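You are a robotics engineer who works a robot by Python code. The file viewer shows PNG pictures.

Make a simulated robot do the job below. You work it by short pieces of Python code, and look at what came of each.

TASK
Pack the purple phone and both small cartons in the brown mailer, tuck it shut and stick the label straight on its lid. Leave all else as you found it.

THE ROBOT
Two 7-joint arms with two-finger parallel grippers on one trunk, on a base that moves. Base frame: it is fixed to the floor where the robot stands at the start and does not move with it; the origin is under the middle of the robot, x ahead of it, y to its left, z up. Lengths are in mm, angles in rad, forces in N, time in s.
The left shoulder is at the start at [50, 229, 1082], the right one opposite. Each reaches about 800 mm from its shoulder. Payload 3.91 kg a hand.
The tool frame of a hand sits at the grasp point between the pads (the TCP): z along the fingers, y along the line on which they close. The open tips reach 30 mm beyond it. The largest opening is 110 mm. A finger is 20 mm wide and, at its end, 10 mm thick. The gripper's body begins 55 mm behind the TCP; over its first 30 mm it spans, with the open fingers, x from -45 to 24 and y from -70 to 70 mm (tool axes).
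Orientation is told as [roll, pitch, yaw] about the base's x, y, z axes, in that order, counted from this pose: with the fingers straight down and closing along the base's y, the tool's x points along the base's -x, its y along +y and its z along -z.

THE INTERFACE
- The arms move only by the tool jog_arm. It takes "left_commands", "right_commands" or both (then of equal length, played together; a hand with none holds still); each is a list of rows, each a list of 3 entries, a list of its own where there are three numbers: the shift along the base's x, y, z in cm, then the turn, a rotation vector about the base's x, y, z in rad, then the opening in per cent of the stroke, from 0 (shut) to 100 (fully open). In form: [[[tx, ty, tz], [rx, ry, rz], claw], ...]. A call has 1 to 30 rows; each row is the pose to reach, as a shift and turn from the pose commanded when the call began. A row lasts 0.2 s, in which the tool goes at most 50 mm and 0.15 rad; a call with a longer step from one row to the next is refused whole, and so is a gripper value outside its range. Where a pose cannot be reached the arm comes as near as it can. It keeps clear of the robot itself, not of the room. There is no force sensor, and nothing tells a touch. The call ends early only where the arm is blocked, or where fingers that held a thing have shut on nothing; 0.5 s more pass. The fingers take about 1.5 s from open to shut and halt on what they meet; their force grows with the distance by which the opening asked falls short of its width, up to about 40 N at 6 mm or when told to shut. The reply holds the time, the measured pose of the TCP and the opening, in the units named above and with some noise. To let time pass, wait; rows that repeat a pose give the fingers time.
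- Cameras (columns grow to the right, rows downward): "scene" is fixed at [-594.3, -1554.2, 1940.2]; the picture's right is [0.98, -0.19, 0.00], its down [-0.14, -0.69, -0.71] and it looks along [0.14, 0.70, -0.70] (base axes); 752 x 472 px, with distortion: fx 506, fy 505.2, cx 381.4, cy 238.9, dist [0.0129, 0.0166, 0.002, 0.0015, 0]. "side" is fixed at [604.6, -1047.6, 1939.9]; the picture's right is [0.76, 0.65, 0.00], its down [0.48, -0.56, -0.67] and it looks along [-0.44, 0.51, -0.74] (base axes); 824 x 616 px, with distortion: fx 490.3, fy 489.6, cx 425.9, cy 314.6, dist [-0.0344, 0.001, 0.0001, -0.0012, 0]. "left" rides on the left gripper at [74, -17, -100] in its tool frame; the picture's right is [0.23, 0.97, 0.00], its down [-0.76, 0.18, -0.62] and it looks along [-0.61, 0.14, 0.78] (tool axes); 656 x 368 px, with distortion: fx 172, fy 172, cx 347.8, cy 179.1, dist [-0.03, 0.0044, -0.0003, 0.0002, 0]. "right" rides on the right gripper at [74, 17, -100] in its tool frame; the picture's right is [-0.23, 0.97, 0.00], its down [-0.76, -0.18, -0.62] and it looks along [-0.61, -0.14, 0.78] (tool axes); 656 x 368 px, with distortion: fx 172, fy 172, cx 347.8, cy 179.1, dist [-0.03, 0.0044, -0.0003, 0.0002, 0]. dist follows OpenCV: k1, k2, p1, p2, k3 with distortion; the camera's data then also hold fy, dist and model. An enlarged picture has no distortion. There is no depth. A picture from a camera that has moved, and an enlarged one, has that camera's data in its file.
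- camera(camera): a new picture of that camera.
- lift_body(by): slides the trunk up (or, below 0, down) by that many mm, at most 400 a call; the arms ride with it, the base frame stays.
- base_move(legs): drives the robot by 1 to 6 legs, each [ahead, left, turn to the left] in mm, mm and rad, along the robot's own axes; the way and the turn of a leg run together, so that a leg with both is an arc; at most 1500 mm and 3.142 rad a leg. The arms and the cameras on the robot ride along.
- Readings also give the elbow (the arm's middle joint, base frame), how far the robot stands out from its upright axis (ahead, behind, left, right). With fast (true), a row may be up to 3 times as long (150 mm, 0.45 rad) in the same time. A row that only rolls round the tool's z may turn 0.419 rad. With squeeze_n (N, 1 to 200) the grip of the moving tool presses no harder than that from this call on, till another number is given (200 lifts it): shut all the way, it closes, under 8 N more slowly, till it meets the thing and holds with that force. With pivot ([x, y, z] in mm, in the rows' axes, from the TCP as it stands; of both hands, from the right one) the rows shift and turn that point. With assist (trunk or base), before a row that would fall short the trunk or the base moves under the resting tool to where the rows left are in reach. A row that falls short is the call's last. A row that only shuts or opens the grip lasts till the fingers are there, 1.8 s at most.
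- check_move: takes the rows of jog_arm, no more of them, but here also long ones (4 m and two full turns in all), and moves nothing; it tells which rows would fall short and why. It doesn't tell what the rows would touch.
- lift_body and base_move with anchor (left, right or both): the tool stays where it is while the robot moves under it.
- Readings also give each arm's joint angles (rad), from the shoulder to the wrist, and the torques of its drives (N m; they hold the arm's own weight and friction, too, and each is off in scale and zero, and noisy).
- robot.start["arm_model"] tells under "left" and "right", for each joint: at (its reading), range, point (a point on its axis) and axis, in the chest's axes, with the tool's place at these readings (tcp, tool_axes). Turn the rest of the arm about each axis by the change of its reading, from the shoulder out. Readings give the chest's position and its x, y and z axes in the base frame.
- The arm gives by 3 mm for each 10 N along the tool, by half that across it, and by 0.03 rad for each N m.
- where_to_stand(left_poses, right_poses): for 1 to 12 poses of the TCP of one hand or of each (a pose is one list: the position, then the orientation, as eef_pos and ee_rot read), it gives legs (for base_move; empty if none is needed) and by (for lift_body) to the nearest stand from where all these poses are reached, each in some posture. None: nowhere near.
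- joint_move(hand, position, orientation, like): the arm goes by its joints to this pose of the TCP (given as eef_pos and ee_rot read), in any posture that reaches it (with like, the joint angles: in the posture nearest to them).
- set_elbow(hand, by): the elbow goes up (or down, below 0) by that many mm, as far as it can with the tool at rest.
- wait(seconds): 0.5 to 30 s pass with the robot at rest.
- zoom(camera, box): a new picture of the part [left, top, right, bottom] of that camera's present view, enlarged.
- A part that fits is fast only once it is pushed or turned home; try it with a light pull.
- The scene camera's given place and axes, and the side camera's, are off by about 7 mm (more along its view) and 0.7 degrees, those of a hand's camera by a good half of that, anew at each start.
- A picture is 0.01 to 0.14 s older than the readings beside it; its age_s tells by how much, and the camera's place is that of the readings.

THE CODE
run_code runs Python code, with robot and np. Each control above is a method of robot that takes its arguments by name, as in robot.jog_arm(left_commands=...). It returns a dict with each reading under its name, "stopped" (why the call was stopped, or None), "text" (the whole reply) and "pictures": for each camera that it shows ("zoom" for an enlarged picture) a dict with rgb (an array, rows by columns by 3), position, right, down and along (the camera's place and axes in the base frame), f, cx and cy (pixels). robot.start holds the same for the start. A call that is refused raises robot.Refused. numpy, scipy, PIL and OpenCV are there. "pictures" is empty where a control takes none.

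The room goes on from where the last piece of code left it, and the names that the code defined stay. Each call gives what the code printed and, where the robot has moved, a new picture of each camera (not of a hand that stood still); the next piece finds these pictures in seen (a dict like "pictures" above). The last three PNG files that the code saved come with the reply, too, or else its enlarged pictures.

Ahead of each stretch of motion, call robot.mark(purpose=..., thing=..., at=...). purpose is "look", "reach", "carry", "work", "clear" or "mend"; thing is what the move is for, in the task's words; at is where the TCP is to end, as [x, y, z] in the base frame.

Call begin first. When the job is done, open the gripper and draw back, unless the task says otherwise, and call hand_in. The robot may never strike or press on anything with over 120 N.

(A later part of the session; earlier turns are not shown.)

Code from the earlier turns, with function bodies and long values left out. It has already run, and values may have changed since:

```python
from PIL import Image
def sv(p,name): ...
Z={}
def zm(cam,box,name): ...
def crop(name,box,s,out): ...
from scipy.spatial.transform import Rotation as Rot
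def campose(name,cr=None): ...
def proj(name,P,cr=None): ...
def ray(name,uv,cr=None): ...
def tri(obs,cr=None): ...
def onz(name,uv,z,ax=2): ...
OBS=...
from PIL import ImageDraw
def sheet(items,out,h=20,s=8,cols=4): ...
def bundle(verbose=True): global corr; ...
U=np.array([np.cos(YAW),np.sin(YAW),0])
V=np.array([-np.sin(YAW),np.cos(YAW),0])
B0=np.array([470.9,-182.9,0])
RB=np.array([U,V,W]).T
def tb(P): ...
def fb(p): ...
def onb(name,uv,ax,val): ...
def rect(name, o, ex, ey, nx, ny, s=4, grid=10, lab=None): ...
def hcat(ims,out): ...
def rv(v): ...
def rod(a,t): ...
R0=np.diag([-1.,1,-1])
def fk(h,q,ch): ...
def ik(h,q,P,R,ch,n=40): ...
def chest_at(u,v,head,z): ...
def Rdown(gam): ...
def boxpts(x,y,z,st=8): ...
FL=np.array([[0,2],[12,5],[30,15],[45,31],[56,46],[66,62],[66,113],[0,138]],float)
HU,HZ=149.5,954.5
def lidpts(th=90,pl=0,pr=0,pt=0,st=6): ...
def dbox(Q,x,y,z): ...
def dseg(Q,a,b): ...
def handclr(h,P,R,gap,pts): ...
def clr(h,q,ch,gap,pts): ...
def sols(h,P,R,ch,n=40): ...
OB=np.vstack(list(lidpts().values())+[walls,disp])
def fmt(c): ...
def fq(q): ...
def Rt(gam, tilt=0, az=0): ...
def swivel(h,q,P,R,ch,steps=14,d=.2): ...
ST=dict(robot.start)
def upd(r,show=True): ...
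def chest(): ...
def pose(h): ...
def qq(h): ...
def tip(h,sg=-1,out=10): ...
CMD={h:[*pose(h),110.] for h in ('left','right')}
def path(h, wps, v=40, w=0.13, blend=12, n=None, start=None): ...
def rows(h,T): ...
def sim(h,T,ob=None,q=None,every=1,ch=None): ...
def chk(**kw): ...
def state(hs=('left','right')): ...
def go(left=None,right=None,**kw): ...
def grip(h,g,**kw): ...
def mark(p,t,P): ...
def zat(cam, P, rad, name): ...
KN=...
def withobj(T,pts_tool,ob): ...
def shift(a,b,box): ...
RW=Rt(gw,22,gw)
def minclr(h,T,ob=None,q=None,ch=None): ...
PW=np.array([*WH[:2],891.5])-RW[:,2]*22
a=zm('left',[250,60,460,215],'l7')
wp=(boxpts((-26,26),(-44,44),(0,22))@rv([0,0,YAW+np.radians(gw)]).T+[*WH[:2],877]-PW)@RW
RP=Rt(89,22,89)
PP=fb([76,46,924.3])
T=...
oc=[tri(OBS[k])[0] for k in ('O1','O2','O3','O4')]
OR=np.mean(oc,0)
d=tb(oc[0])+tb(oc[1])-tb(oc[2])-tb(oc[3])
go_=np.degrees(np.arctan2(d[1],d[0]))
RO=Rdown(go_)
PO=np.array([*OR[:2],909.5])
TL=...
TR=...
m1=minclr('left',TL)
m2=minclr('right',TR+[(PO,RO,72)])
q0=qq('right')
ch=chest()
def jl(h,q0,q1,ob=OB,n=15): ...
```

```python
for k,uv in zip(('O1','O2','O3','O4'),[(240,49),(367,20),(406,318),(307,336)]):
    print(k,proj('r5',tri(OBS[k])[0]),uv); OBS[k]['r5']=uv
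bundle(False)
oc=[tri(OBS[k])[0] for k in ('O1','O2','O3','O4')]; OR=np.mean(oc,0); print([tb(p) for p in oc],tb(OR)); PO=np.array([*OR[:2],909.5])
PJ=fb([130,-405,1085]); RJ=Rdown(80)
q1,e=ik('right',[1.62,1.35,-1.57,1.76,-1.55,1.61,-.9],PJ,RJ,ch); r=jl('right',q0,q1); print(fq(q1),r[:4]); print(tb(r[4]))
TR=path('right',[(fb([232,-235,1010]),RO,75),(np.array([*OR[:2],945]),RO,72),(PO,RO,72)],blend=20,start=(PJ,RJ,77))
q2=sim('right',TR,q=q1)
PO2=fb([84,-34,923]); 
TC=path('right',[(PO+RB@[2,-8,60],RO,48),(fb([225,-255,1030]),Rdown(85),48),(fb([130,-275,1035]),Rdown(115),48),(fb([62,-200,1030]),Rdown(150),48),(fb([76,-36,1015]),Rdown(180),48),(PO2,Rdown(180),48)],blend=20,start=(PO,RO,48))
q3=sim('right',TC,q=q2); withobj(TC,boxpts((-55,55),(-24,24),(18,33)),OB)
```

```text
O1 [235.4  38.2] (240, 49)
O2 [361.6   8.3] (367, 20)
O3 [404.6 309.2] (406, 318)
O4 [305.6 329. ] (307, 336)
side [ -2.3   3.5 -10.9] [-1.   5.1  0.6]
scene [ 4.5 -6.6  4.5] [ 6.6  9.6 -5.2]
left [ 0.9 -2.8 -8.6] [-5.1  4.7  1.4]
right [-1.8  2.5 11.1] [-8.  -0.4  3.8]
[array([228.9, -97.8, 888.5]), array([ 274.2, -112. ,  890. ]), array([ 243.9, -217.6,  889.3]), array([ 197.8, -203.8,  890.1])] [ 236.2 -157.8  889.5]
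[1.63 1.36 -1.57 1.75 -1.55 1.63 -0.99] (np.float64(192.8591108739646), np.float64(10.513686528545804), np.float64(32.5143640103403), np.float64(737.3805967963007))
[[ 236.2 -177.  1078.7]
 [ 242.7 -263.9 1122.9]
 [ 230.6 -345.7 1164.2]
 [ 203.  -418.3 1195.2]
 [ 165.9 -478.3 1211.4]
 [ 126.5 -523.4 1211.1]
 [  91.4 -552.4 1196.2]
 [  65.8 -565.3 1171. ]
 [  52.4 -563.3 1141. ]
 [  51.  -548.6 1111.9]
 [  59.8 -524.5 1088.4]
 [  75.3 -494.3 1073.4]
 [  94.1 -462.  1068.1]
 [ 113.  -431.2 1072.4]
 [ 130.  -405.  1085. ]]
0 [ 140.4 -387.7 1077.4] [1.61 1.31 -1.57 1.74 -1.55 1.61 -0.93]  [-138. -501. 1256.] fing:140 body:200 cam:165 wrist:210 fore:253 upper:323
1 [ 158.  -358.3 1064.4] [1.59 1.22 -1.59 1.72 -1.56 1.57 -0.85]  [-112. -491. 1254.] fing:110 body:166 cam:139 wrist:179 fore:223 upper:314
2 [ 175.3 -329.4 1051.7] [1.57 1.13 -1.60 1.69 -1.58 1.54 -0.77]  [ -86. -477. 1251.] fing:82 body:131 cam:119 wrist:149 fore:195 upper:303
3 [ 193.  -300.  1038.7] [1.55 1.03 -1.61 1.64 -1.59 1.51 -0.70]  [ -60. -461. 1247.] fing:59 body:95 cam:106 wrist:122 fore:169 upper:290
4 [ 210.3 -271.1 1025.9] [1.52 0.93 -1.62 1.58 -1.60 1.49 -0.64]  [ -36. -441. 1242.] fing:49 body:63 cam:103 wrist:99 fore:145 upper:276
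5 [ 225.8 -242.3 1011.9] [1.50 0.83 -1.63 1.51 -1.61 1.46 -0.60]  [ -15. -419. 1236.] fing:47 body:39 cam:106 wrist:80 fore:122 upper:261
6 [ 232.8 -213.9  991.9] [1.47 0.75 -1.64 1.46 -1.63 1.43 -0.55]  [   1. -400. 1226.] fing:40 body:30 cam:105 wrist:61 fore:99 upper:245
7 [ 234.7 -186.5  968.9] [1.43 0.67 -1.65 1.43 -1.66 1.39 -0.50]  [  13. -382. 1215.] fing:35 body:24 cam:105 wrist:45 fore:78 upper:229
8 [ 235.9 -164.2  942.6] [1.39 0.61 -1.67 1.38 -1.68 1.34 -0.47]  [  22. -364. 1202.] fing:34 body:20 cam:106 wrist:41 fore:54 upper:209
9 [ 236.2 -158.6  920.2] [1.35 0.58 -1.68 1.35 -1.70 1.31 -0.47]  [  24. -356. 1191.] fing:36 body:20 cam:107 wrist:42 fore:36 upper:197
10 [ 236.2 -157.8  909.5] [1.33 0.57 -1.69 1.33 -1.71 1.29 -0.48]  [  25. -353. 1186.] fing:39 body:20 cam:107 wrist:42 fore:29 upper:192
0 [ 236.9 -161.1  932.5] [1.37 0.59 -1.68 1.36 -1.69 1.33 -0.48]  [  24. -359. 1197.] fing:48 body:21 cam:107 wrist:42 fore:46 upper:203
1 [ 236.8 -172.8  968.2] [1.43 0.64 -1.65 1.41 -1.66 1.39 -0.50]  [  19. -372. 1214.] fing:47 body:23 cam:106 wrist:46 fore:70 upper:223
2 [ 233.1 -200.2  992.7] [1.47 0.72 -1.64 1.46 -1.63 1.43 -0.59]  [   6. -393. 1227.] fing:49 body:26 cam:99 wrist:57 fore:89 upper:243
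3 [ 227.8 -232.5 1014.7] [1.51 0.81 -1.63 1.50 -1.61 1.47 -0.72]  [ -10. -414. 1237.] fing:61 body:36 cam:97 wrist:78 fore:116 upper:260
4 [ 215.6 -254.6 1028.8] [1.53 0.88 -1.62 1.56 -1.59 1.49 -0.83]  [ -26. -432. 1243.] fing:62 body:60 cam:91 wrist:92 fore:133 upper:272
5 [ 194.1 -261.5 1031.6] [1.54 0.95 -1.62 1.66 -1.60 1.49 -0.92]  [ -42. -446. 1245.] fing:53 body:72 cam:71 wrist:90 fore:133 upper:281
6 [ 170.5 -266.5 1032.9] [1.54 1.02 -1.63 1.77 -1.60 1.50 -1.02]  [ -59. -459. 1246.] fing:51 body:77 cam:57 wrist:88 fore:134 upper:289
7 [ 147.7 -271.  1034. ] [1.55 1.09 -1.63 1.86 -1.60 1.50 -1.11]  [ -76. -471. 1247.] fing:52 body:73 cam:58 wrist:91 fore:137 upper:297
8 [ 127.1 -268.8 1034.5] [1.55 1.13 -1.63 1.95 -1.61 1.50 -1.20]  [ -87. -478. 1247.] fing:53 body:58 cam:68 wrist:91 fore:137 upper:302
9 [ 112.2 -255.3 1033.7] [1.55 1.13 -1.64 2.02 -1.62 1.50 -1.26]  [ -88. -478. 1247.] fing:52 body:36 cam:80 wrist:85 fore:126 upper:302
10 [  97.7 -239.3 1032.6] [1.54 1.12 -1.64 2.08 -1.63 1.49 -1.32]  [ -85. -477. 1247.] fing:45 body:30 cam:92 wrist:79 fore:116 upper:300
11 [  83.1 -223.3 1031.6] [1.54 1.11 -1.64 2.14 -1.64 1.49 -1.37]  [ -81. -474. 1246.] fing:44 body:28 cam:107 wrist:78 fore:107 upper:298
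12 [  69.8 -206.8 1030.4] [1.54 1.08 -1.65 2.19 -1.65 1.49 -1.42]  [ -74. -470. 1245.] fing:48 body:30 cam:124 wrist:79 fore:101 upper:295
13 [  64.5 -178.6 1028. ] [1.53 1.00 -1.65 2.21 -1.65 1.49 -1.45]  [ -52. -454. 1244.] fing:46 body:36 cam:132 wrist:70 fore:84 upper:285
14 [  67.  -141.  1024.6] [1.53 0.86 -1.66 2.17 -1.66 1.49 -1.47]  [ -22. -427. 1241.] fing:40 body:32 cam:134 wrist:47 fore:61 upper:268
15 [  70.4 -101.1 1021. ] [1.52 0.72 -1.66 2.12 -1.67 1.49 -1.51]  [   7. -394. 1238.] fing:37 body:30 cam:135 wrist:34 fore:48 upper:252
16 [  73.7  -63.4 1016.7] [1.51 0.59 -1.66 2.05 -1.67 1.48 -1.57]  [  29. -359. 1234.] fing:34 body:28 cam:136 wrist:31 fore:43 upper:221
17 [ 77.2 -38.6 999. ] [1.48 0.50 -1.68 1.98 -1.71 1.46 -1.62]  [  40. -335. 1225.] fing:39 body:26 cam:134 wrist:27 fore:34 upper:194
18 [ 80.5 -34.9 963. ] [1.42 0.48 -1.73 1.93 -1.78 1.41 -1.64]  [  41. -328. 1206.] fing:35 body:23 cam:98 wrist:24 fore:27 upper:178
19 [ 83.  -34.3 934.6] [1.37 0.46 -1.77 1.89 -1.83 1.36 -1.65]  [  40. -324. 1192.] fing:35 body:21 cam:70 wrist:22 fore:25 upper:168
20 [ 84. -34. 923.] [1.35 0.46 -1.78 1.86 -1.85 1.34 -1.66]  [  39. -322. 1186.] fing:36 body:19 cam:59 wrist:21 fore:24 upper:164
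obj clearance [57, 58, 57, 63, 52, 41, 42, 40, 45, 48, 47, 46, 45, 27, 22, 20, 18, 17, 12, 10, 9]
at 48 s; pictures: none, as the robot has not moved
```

```python
for k in ('O1','O2','O3','O4'): del OBS[k]['r5']
bundle(False)
OR=np.mean([tri(OBS[k])[0] for k in ('O1','O2','O3','O4')],0); PO=np.array([*OR[:2],909.5])
def eul(R): return [float(a) for a in Rot.from_matrix(R@R0.T).as_euler('xyz')]
def ok(**kw):
    t=robot.check_move(**{h+'_commands':rows(h,T if len(T)<=30 else T[::-1][::int(np.ceil(len(T)/30))][::-1]) for h,T in kw.items()})['text']; print('check:',t); return 'every row is in reach' in t
mark('reach','small orange carton',PO)
upd(robot.joint_move(hand='right',position=[float(a) for a in PJ],orientation=eul(RJ),like=[float(a) for a in q1]),False)
CMD['right']=[PJ,RJ,77.]; state(['right'])
TR=path('right',[(fb([232,-235,1010]),RO,75),(np.array([*OR[:2],945]),RO,72)],blend=20)
if np.linalg.norm(pose('right')[0]-PJ)<5 and minclr('right',TR+[(PO,RO,72)])>14 and ok(right=TR+[(PO,RO,72)]):
    go(right=TR); zat('right',OR,75,'r5')
    hcat([rect('r5',fb([0,0,889.3]),V,U,(-240,-70),(170,300))],'a.png'); print([tb(tri(OBS[k])[0]) for k in ('O1','O2','O3','O4')])
```

```text
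side [-1.5  2.1 -9.2] [-3.4  5.2 -2. ]
scene [ 7.2 -5.9  7.5] [ 6.8  9.3 -7. ]
left [ 1.1 -3.  -8.1] [-6.1  5.5  0.4]
right [-1.3  3.1 12.3] [-7.5  0.9  3.4]
right t 54.0 tcp [ 130.  -404.1 1085.1] err [-0.   0.9  0.1] rot err mrad [ 3.6 -2.7  1.3] gap 77.1 q [1.54 1.36 -1.47 1.75 -1.56 1.64 -0.99] elbow [-153.6 -506.9 1250.5] tq [8.48, 1.06, 8.87, 0.51, -0.04, -0.25, -0.09] chest z 1253.5
11 rows; min clear {'fing': (34, 7), 'body': (21, 8), 'cam': (103, 4), 'wrist': (42, 8), 'fore': (27, 10), 'upper': (182, 10)} ikerr 0.000 [1.28 0.57 -1.61 1.32 -1.76 1.33 -0.49]
check: every row is in reach
right t 56.3 tcp [ 235.6 -154.6  945.2] err [-1.4  1.2  0.2] rot err mrad [-0.3 -1.  -0. ] gap 73.7 q [1.34 0.59 -1.59 1.38 -1.73 1.39 -0.46] elbow [  23.9 -361.3 1194.5] tq [15.18, 1.12, 8.5, 1.15, -0.1, -0.25, -0.07] chest z 1253.0
r5 (373, 656, 3) 372.5 324.2 292.1
[array([229.5, -96.4, 888.9]), array([ 274.6, -109.9,  889.6]), array([ 245.1, -215.1,  888.3]), array([ 198.9, -201.9,  889.5])]
at 56 s; pictures: scene, right, side, r5.png, a.png
```

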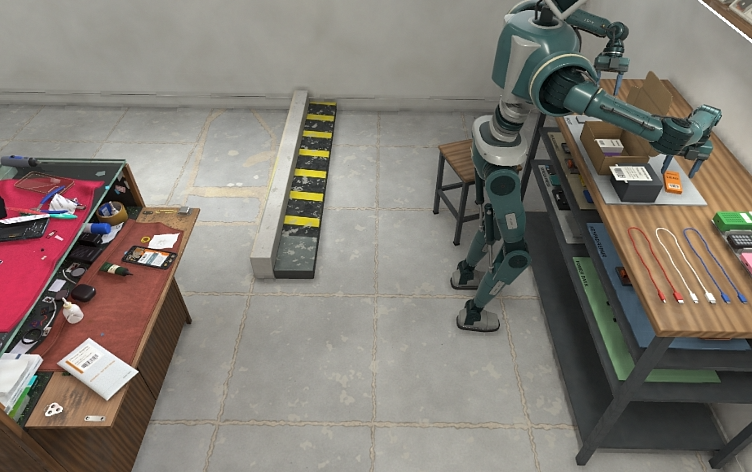

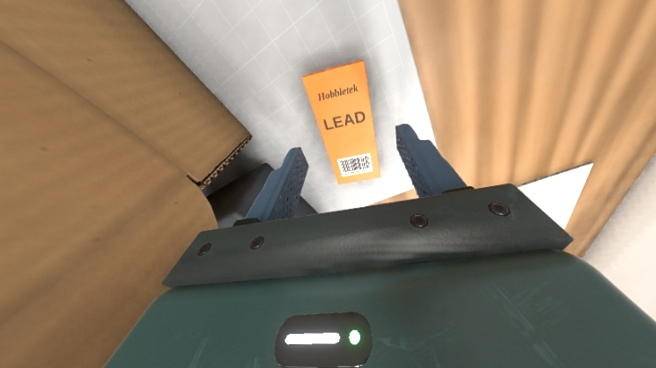

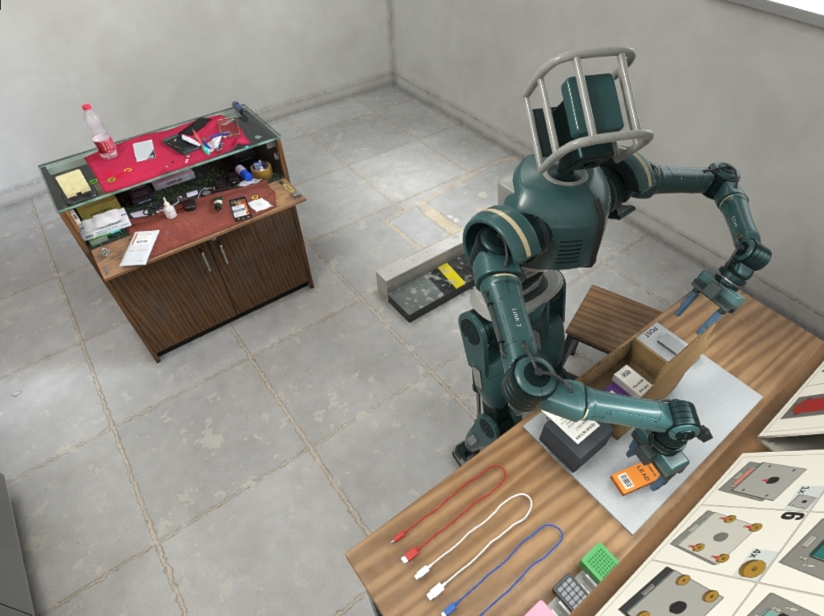

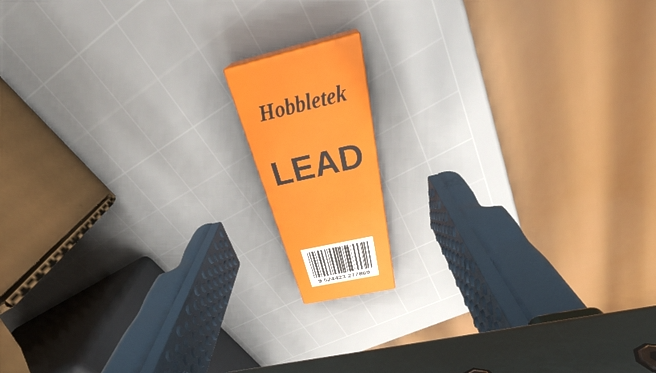

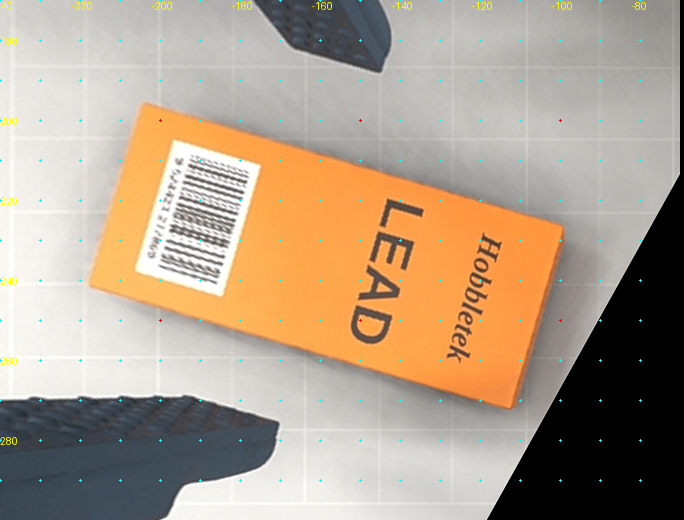

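```python
P,R=pose('right'); g=ST['right_finger_gap']/2
KN+=[(P+R@[x,y,30],{'r5':uv}) for (x,y),uv in [((10,-g),(219,222)),((10,g),(428,177)),((-10,-g),(240,264)),((-10,g),(430,222))]]
for k,uv in zip(('O1','O2','O3','O4'),[(223,69),(359,33),(395,288),(304,303)]): OBS[k]['r5']=uv
PO=fb([236,-158,909.3])
if go(right=path('right',[(PO,RO,70)],v=18)): grip('right',0,squeeze_n=28)
a=zm('right',[260,50,440,205],'r6')
bundle(False)
for k,o in OBS.items(): print(k,tb(tri(o)[0]),tri(o)[1])
print([tb(onz('s13',uv,913)) for uv in [(345,163)]],[tb(onz('c12',uv,913)) for uv in [(132,228),(231,231),(212,200),(113,198)]])
```

```text
right t 57.4 tcp [ 236.  -156.9  909.4] err [-0.   1.1  0.1] rot err mrad [-0.3 -1.  -0. ] gap 71.1 q [1.28 0.57 -1.61 1.33 -1.77 1.32 -0.48] elbow [  24.2 -355.4 1175.7] tq [15.23, 1.63, 8.29, 1.28, -0.03, -0.22, -0.08] chest z 1253.0
right t 59.4 tcp [ 235.9 -157.   909.9] err [-0.1  1.   0.6] rot err mrad [-0.3 -1.   1. ] gap 46.5 q [1.28 0.57 -1.61 1.33 -1.77 1.32 -0.48] elbow [  24.2 -355.4 1175.7] tq [15.41, 1.22, 8.46, 1.03, 0.03, -0.16, -0.1] chest z 1253.0
r6 (373, 656, 3) 405.6 322.6 311.3
side [-2.2  3.8 -7.3] [-0.8  6.1  0.9]
scene [ 6.4 -7.6  9.3] [ 7.   9.4 -4.6]
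left [ 0.5 -2.8 -8.4] [-5.3  5.4  2.1]
right [-0.8  1.7 11.2] [-9.7 -1.   3.9]
LA [  -2.1 -164.9  951.8] [0.3 0.  0.2 0.4]
LB [  -2.1 -240.8  951.2] [0.4 0.3 1.5 0.9 1.1 1.6]
LC [ 111.7 -240.6  952.7] [0.5 0.4 0.8]
LD [ 112.  -164.6  951.9] [0.3 0.4 0.8 1.1 0.2]
M1 [ -20.5 -263.3  874.8] [0.6 0.4 0.5]
M2 [-19.6 292.2 876.6] [0.8 1.1 1.6 0.9 0.1]
BFRt [  -0.4 -115.5  954.1] [0.2 0.4 0.6 0.6 0.8 1. ]
BFRb [   0.1 -114.8  879.4] [0.4 0.5 0.6]
BFLt [ -0.6 118.2 954.8] [0.6 0.2 0.3 0.7 0.8]
O1 [228.1 -97.5 888.9] [0.5 0.1 0.8 0.8]
O2 [ 273.  -111.5  890.1] [0.2 0.2 0.1]
O3 [ 242.8 -216.9  889.5] [0.8 1.3 0.6]
O4 [ 197.1 -202.8  889.9] [0.4 0.2 0.4]
FLtip [ 148.8  172.8 1067.6] [0. 0.]
FRtip [ 148.  -168.  1067.3] [1.5 1.2 1.9]
LidR [ 148.6 -102.9 1098.3] [0.2 0.1 0.1]
BBRt [ 149.8 -115.8  953.9] [0.3 0.3]
P1 [ 45.8 274.2 896. ] [0.1 0.6 0.3 0.6]
P2 [ 45.7 229.6 896.7] [0.5 0.9 0.6 0.6]
P3 [ 67.7 229.8 896. ] [0.5 0.9 0.2 1. ]
P4 [ 67.7 274.7 895.7] [0.6 0.4 0.3 0.7]
W0 [186.3  53.4 898.5] [0.1 0.1]
W1 [218.2  93.9 898.2] [0.2 0.2]
W2 [286.7  38.5 898. ] [0.3 0.3]
W3 [254.6  -1.8 898.5] [0.6 0.6]
[array([ 32.2,  12.5, 913. ])] [array([ 34.1,  13.6, 913. ]), array([118.5,  10.6, 913. ]), array([118.2,  58.8, 913. ]), array([ 31.7,  60.3, 913. ])]
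at 59 s; pictures: scene, right, side, r6.png
```

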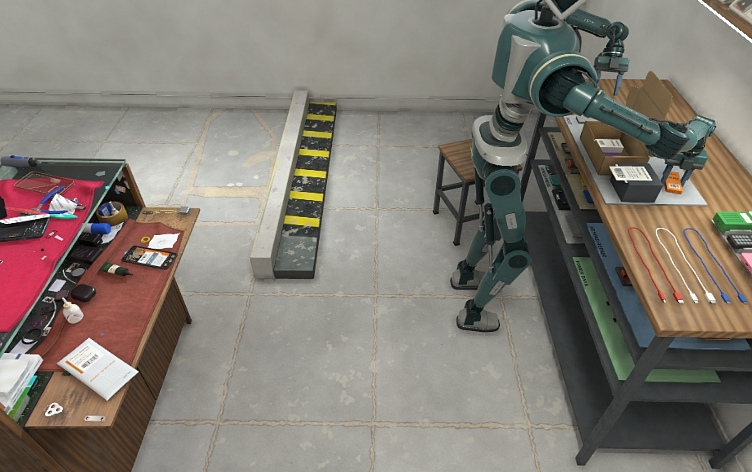

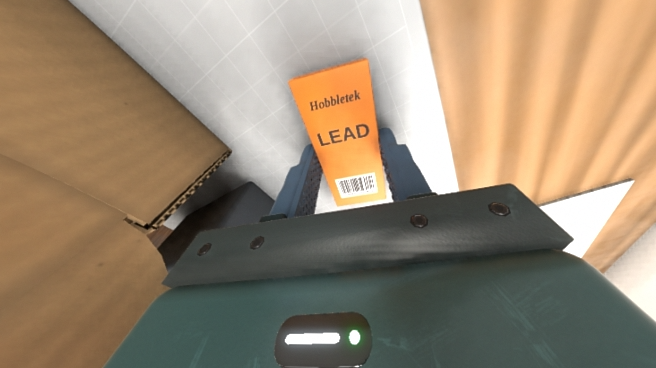

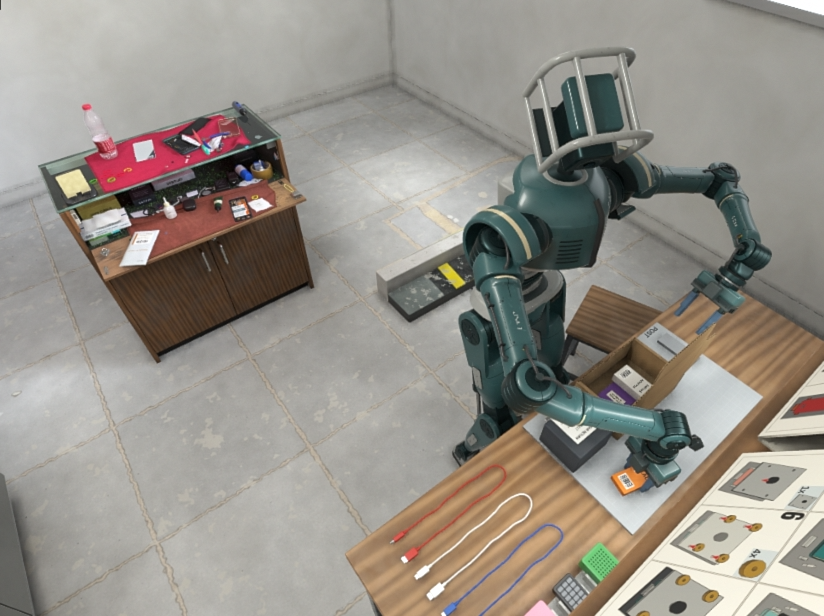

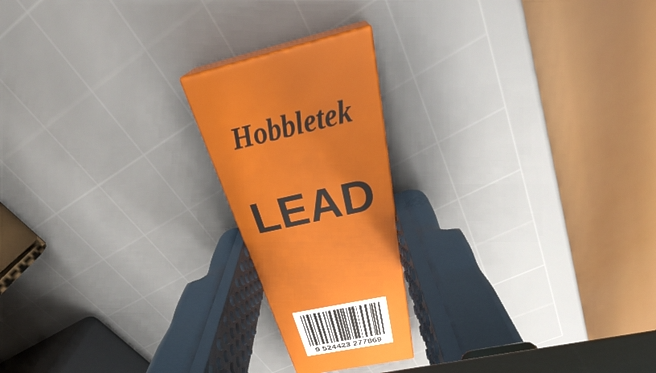

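```python
PO2=fb([85,-34.5,924.3]); R2=Rdown(180)
TC=[(PO+[0,0,6],RO,0)]
TC+=path('right',[(PO+RB@[2,-8,60],RO,0),(fb([225,-250,1025]),Rdown(85),0),(fb([130,-270,1030]),Rdown(115),0),(fb([62,-200,1028]),Rdown(150),0),(fb([75,-36,1018]),R2,0),(PO2+[0,0,8],R2,0)],blend=20,start=TC[0],v=35)+[(PO2+[0,0,3],R2,0),(PO2,R2,0)]
withobj(TC,boxpts((-55,55),(-24,24),(18,33)),OB)
if minclr('right',[(P,R,47) for P,R,g in TC])>12 and ok(right=TC):
    mark('carry','small orange carton',PO2); go(right=TC)
    b=zm('right',[260,50,440,205],'r7'); print(shift(a,b,(230,90,380,240))); zat('left',fb([75,0,900]),110,'l8'); zat('scene',fb([75,0,930]),130,'c12')
```

```text
obj clearance [56, 57, 58, 57, 61, 54, 39, 38, 36, 39, 44, 44, 43, 43, 34, 24, 22, 20, 19, 17, 12, 9, 8, 8, 8]
25 rows; min clear {'fing': (35, 20), 'body': (18, 22), 'cam': (50, 8), 'wrist': (20, 24), 'fore': (23, 24), 'upper': (162, 24)} ikerr 0.000 [1.30 0.47 -1.72 1.87 -1.88 1.39 -1.68]
check: every row is in reach
right t 64.7 tcp [ 85.6 -34.6 922.8] err [ 0.6 -0.1 -1.5] rot err mrad [ 4. -3.  0.] gap 46.5 q [1.32 0.47 -1.74 1.87 -1.88 1.37 -1.67] elbow [  34.2 -328.1 1177.4] tq [12.84, 0.46, 8.57, 1.53, -0.05, -0.22, -0.08] chest z 1252.3
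r7 (373, 656, 3) 405.6 322.6 311.3
(0, 0, 0.8280000686645508)
l8 (373, 656, 3) 636.3 321.6 295.6
c12 (472, 752, 3) 3268.3 -1110.4 852.1
at 65 s; pictures: scene, right, side, r7.png, l8.png, c12.png
```

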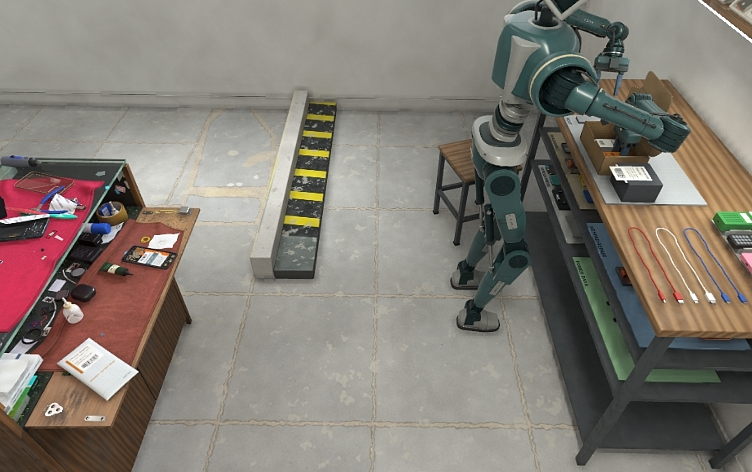

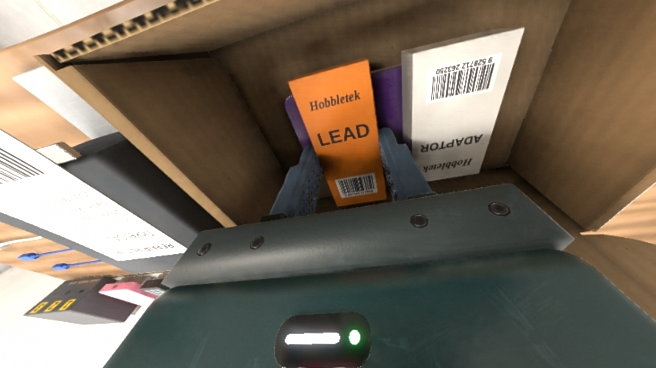

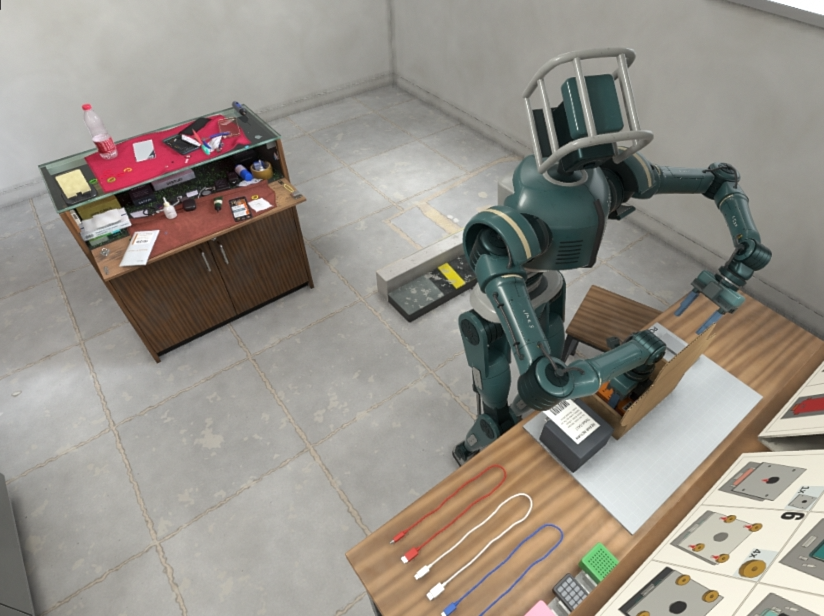

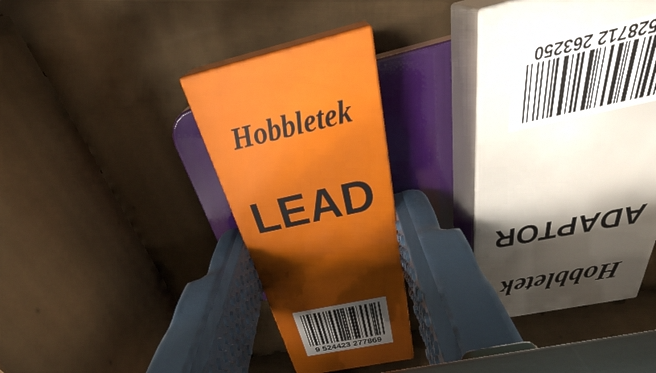

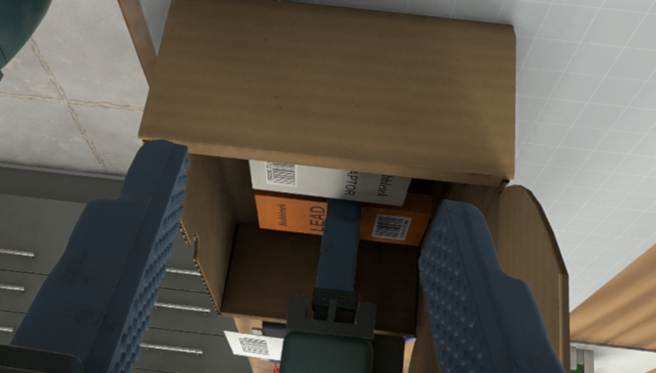

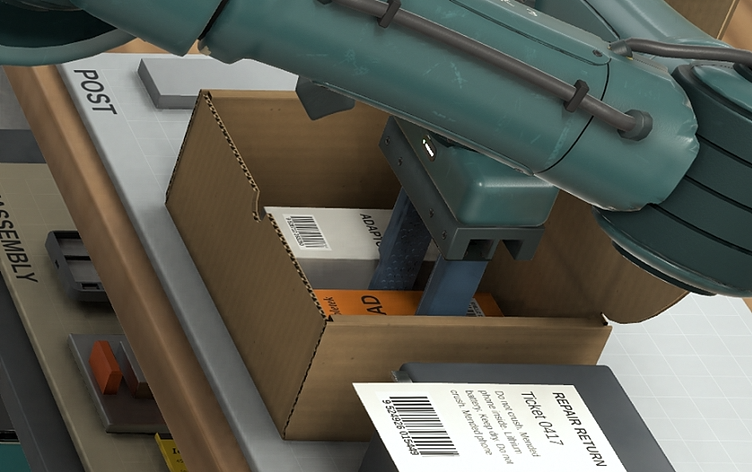

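```python
B0=B0+1.3*V-0.4*U
walls=fb(np.vstack([boxpts((0,3),(-117,117),(876,954.5),5),boxpts((148,151),(-117,117),(876,954.5),5),boxpts((0,151),(108.7,117.6),(876,954.5),5),boxpts((0,151),(-117.6,-108.7),(876,954.5),5)]))
disp=fb(np.vstack([boxpts((24,141),(-266,-144),(876,952),6),boxpts((-2,24),(-242,-166),(951,952),5)]))
def obs(th=90,pl=0,pr=0,pt=0,skip=()): return np.vstack([p for k,p in lidpts(th,pl,pr,pt).items() if k not in skip]+[walls,disp])
OB=obs()
TIPC=np.array([[x,y,z] for x in (-8,8) for y in (-8,8) for z in (28,)],float) # + 2 mm rounding
def lidax(th):
    t=np.radians(th); return np.array([-np.cos(t),0,np.sin(t)]),np.array([-np.sin(t),0,-np.cos(t)])
def flap_pose(sg,ph,R,r=48,hh=55,th=90,extra=0):
    s,n=lidax(th); v=np.array([0,sg,0.]); p=np.radians(ph); d=np.cos(p)*v+np.sin(p)*n; no=np.sin(p)*v-np.cos(p)*n
    C=fb(np.array([HU,0,HZ])+105*v+r*d+hh*s); N=RB@no
    ext=-((TIPC-[0,0,28])@R.T@N).min()+2+1.5+extra
    return C+N*ext-R[:,2]*28
def RL(ph):
    a=np.clip(ph/120,0,1); return Rt(72+20*a,36+9*a,72+20*a)
TLa=path('left',[(fb([135,238,1040]),Rt(76,34,76),10),(fb([185,222,1035]),RL(0),0),(flap_pose(1,0,RL(0),extra=9),RL(0),0)],blend=15,v=30)
TLf=[(flap_pose(1,p,RL(p)),RL(p),0) for p in np.arange(0,121,12)]
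minclr('left',TLa); sim('left',TLf,obs(skip=('fl',)),q=ik('left',qq('left'),*TLa[-1][:2],chest())[0])
print([round(min(handclr('left',P,R,0,lidpts(90,p)['fl']).values()),1) for p,(P,R,g) in zip(np.arange(0,121,12),TLf)])
ok(left=TLa+TLf)
TRc=path('right',[(PO2+[0,0,40],R2,53),(fb([75,-45,1020]),R2,53),(fb([72,-210,1045]),Rt(140,18,-90),20)],blend=18,start=(PO2,R2,53))
minclr('right',TRc); ok(right=TRc)
```

```text
7 rows; min clear {'fing': (8, 6), 'body': (30, 6), 'cam': (118, 6), 'wrist': (62, 6), 'fore': (127, 6), 'upper': (299, 6)} ikerr 0.000 [1.30 0.78 -1.39 1.53 -1.17 1.33 1.89]
0 [ 167.7  168.7 1032.2] [1.30 0.80 -1.39 1.57 -1.17 1.32 1.91]  [ -33.  461. 1194.] fing:40 body:66 cam:179 wrist:98 fore:141 upper:327
1 [ 157.4  170.9 1031.9] [1.28 0.85 -1.38 1.64 -1.17 1.28 1.95]  [ -43.  471. 1193.] fing:40 body:67 cam:180 wrist:100 fore:143 upper:331
2 [ 146.6  171.1 1031.6] [1.27 0.89 -1.38 1.70 -1.17 1.24 1.99]  [ -53.  480. 1192.] fing:38 body:66 cam:180 wrist:100 fore:143 upper:335
3 [ 135.8  168.9 1031.4] [1.25 0.92 -1.38 1.76 -1.18 1.19 2.04]  [ -62.  487. 1192.] fing:37 body:63 cam:178 wrist:98 fore:143 upper:338
4 [ 125.6  164.3 1031.1] [1.24 0.95 -1.38 1.82 -1.19 1.14 2.09]  [ -69.  492. 1191.] fing:36 body:60 cam:175 wrist:96 fore:141 upper:340
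5 [ 116.5  157.5 1030.8] [1.22 0.97 -1.38 1.87 -1.21 1.09 2.15]  [ -75.  496. 1191.] fing:36 body:56 cam:171 wrist:92 fore:138 upper:341
6 [ 109.2  148.7 1030.5] [1.22 0.98 -1.39 1.92 -1.23 1.04 2.21]  [ -77.  498. 1190.] fing:37 body:52 cam:165 wrist:87 fore:133 upper:341
7 [ 104.1  138.5 1030.2] [1.21 0.98 -1.40 1.96 -1.26 0.99 2.27]  [ -78.  498. 1188.] fing:36 body:46 cam:158 wrist:81 fore:127 upper:341
8 [ 101.3  129.5 1029.9] [1.20 0.97 -1.40 1.99 -1.30 0.94 2.33]  [ -77.  497. 1187.] fing:35 body:42 cam:152 wrist:76 fore:122 upper:341
9 [ 100.3  120.5 1029.6] [1.20 0.97 -1.41 2.01 -1.33 0.90 2.39]  [ -76.  495. 1185.] fing:34 body:37 cam:146 wrist:70 fore:118 upper:340
10 [ 101.1  111.4 1029.3] [1.19 0.95 -1.42 2.02 -1.37 0.86 2.45]  [ -73.  493. 1183.] fing:33 body:30 cam:139 wrist:64 fore:112 upper:339
[np.float64(0.4), np.float64(2.0), np.float64(1.2), np.float64(2.1), np.float64(2.0), np.float64(0.9), np.float64(1.4), np.float64(1.5), np.float64(2.1), np.float64(1.7), np.float64(1.4)]
check: every row is in reach
10 rows; min clear {'fing': (31, 0), 'body': (18, 0), 'cam': (83, 0), 'wrist': (19, 0), 'fore': (22, 0), 'upper': (170, 0)} ikerr 0.000 [1.40 1.26 -1.47 2.17 -1.46 1.30 -1.54]
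check: every row is in reach
at 65 s; pictures: scene, side
```

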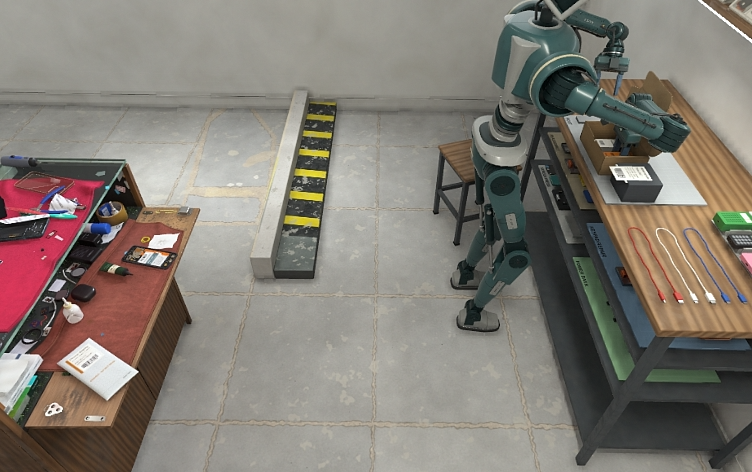

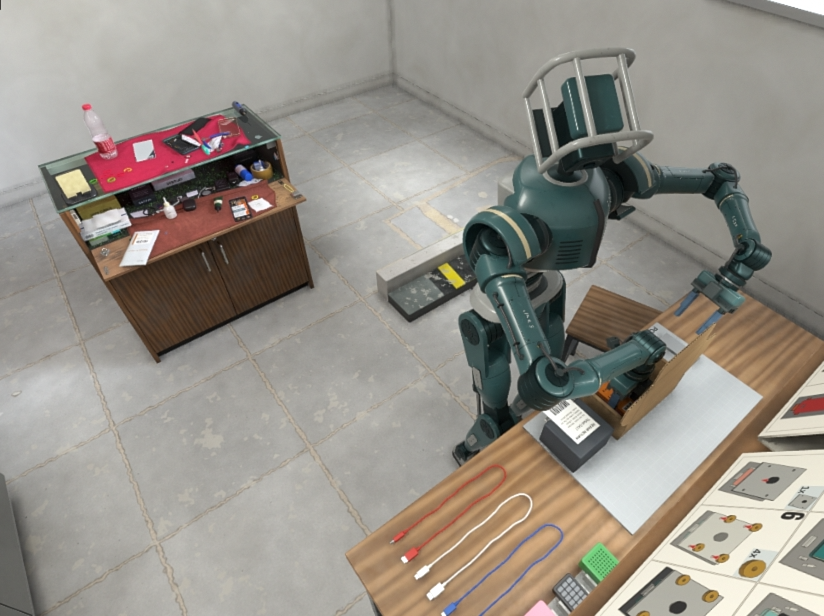

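```python
mark('clear','small orange carton',TRc[-1][0]); grip('right',53); go(right=TRc)
mark('reach','mailer left side flap',TLa[-1][0]); r_=go(left=TLa)
if r_:
    mark('work','mailer left side flap',TLf[-1][0]); go(left=TLf[:6])
def wire(th=90,pl=0,pr=0,pt=0):
    s,n=lidax(th); v=np.array([0,1.,0]); o=np.array([HU,0,HZ]); L=[]
    L.append([o-105*v,o-105*v+145*s,o+105*v+145*s,o+105*v])
    d=np.cos(np.radians(pt))*s+np.sin(np.radians(pt))*n
    L.append([o+145*s+a*d+b*v for a,b in [(0,-101),(50,-101),(63,-96),(68,-83),(68,83),(63,96),(50,101),(0,101)]])
    for sg,ph in ((1,pl),(-1,pr)):
        d=np.cos(np.radians(ph))*sg*v+np.sin(np.radians(ph))*n; L.append([o+sg*105*v+r*d+a*s for r,a in FL])
    L.append([[0,-117,HZ],[151,-117,HZ],[151,117,HZ],[0,117,HZ]])
    return [fb(np.array(l)) for l in L]
def over(name,*ang,s=1,out=None):
    im=Image.fromarray(Z[name]['rgb']); im=im.resize((im.width*s,im.height*s),Image.BICUBIC); d=ImageDraw.Draw(im)
    for l in wire(*ang):
        uv=(proj(name,l)+.5)*s-.5; d.line([tuple(p) for p in uv]+[tuple(uv[0])],fill=(0,255,0),width=1)
    if out: im.save(out)
    return im
zat('side',fb([110,0,1020]),190,'s13'); zat('scene',fb([110,0,1030]),190,'c12'); zat('right',fb([110,40,1020]),170,'r7')
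over('s13',90,60,out='s13.png');over('c12',90,60,out='c12.png');over('r7',90,60,out='r7.png')
```

```text
right t 65.3 tcp [ 86.  -35.8 922.8] err [ 0.6  0.  -1.5] rot err mrad [ 4. -3.  0.] gap 53.5 q [1.32 0.47 -1.74 1.87 -1.88 1.37 -1.67] elbow [  34.6 -329.4 1177.4] tq [12.86, 0.57, 8.5, 1.57, 0.08, -0.13, -0.08] chest z 1252.4
right t 67.9 tcp [  71.7 -211.1 1045.5] err [-0.3 -1.1  0.5] rot err mrad [ 3.8 -1.7 -3.3] gap 19.0 q [1.37 1.26 -1.44 2.17 -1.46 1.30 -1.54] elbow [-124.5 -497.1 1232.2] tq [8.28, 1.93, 8.44, 0.84, 0.34, -0.4, -0.12] chest z 1252.3
left t 70.1 tcp [ 175.4  169.6 1030.8] err [-1.3  0.9 -1.4] rot err mrad [ 0.3 -3.5  4.3] gap 0.3 q [1.29 0.78 -1.37 1.54 -1.18 1.33 1.90] elbow [ -29.8  457.4 1191.6] tq [13.55, 0.76, 6.72, -0.38, 0.73, -0.45, -0.04] chest z 1252.4
left t 71.9 tcp [ 115.4  158.1 1030.3] err [-1.1  0.6 -0.5] rot err mrad [4.9 0.1 1.8] gap 0.3 q [1.21 0.97 -1.37 1.88 -1.22 1.10 2.15] elbow [ -75.4  493.9 1191.4] tq [11.05, -0.67, 7.01, 0.39, 1.15, -0.82, 0.02] chest z 1252.3
s13 (613, 824, 3) 1777.7 -422.2 99.1
c12 (472, 752, 3) 2168.5 -690.2 749.1
r7 (373, 656, 3) 195.2 288.0 236.3
at 72 s; pictures: scene, right, left, side, s13.png, c12.png, r7.png
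```

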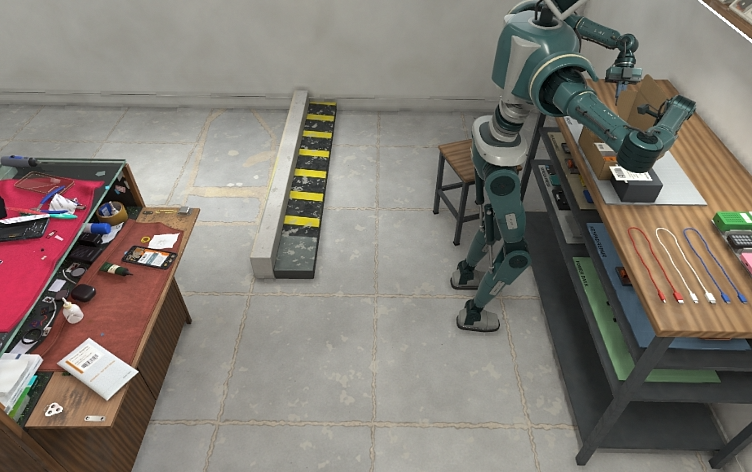

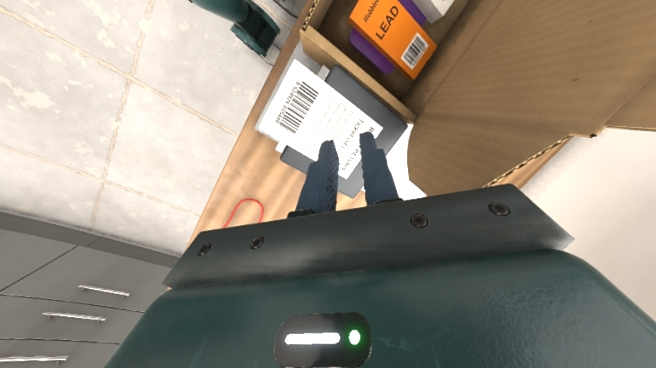

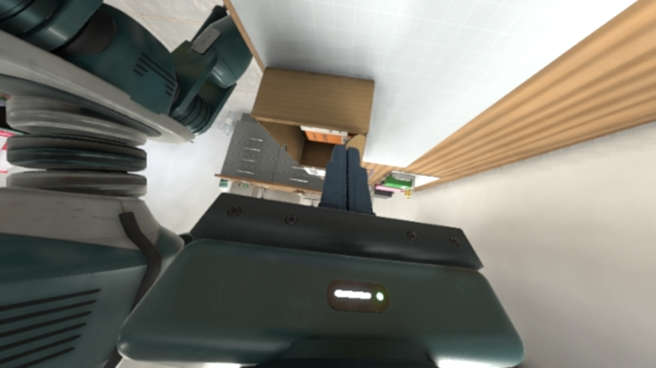

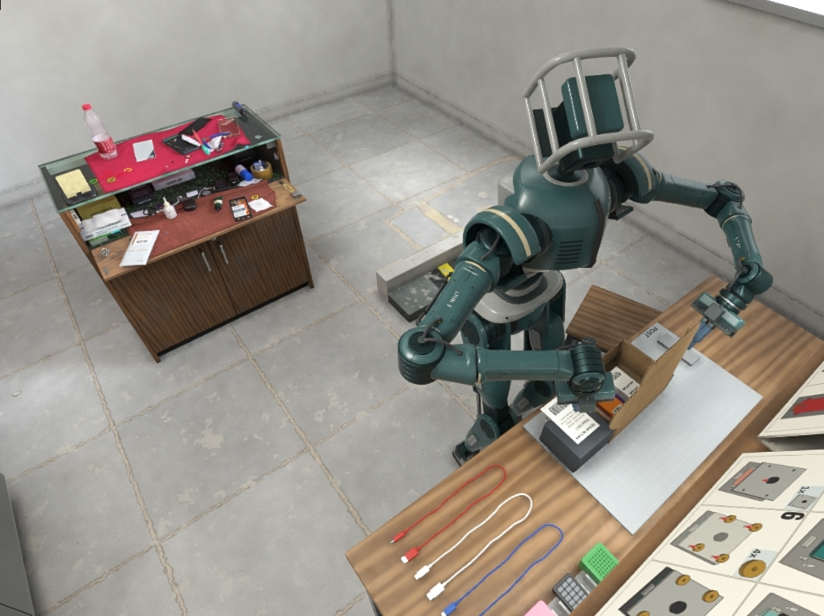

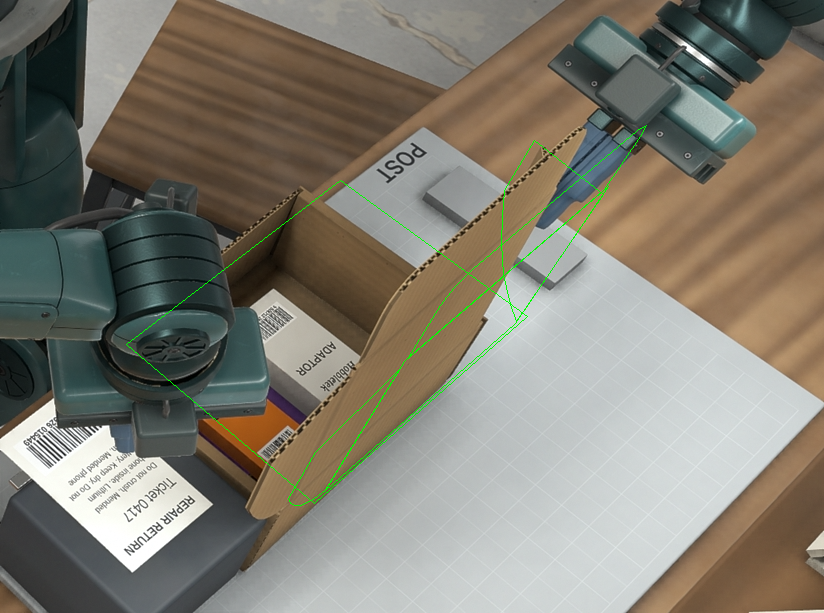

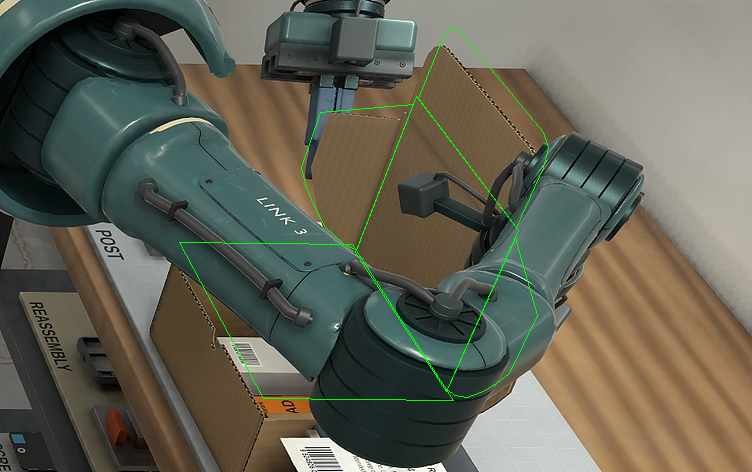

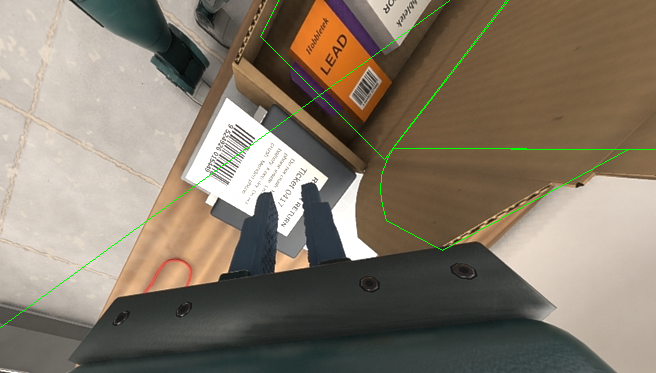

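```python
zat('side',fb([100,-10,1000]),170,'s15'); zat('left',fb([80,60,950]),110,'l11'); zm('right',[250,0,450,200],'r8')
```

```text
s15 (613, 824, 3) 2021.0 -496.6 50.5
l11 (373, 656, 3) 399.2 379.2 296.2
r8 (373, 656, 3) 310.6 324.0 334.8
at 72 s; pictures: s15.png, l11.png, r8.png
```

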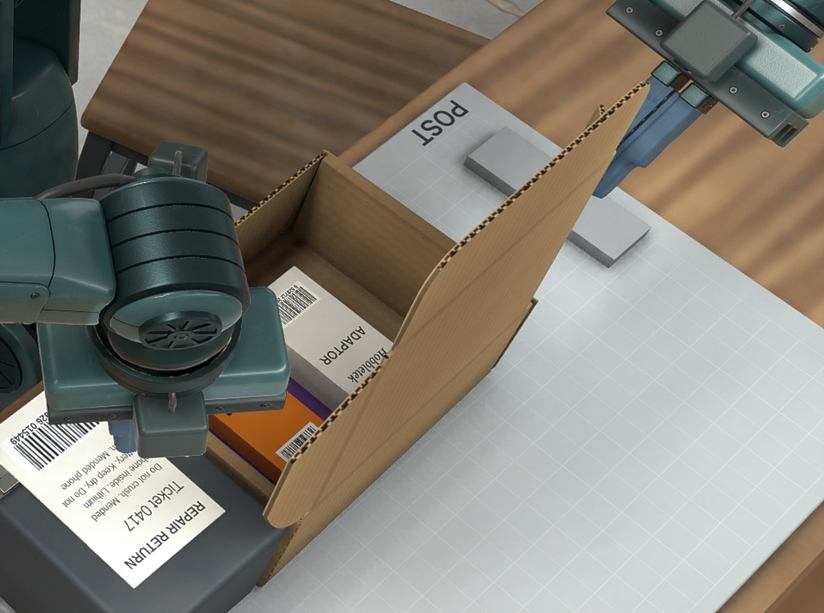

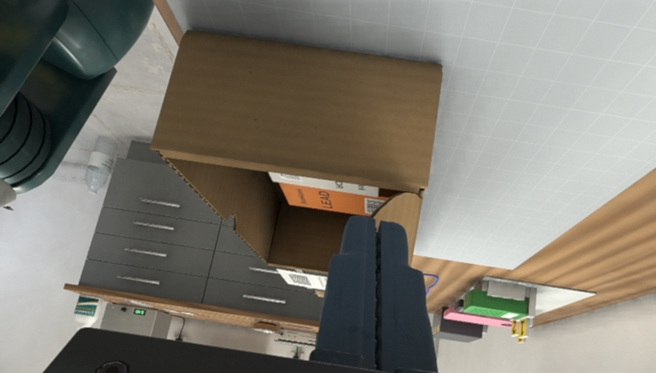

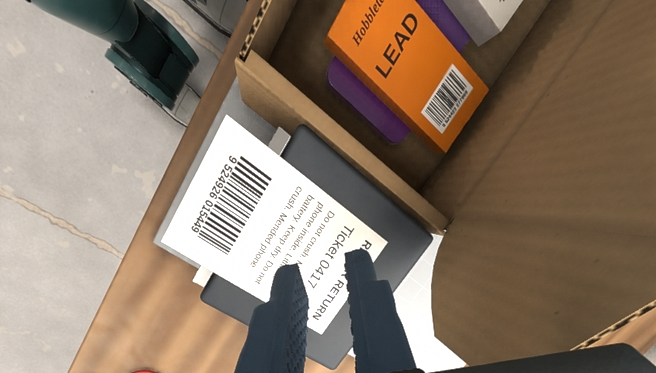

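```python
print('FLt',tb(tri({'s15':(326,150),'l11':(151,150)})[0]),'BLt',tb(tri({'s15':(537,300),'l11':(428,187)})[0]),'BLb',tb(tri({'s15':(497,367),'l11':(442,66)})[0]))
print('FRt',onb('r8',(235,61),2,954.5),'BRt',onb('r8',(443,236),2,954.5),'BRb',onb('s15',(262,588),2,877),'FLb',onb('l11',(184,31),2,877))
print('label',[onb('r8',uv,2,952) for uv in [(226,114),(161,242),(388,242),(321,334)]],onb('s15',(226,511),2,952),onb('s15',(134,588),2,952))
print('FLtip',tb(tri({'s15':(601,105),'c12':(329,112)})[0]),'tuckL',tb(tri({'s15':(645,84),'c12':(444,46)})[0]),'tuckR',tb(tri({'s15':(441,264),'c12':(533,155)})[0]))
```

```text
FLt [-14.5  88.9 955.8] BLt [135.4  92.9 954.8] BLb [135.3  96.1 881.6]
FRt [  -8.  -144.3  954.5] BRt [ 140.8 -141.7  954.5] BRb [ 141.6 -139.   877. ] FLb [-18.   86.4 877. ]
label [array([  -1.8, -165.5,  952. ]), array([  -1.7, -241.4,  952. ]), array([ 112.4, -165.6,  952. ]), array([ 111.5, -241.8,  952. ])] [ 112.1 -165.6  952. ] [ 111.7 -241.7  952. ]
FLtip [  98.8  137.4 1068.1] tuckL [ 129.    58.3 1166.6] tuckR [ 130.7 -116.4 1164.5]
at 72 s; pictures: none, as the robot has not moved
```

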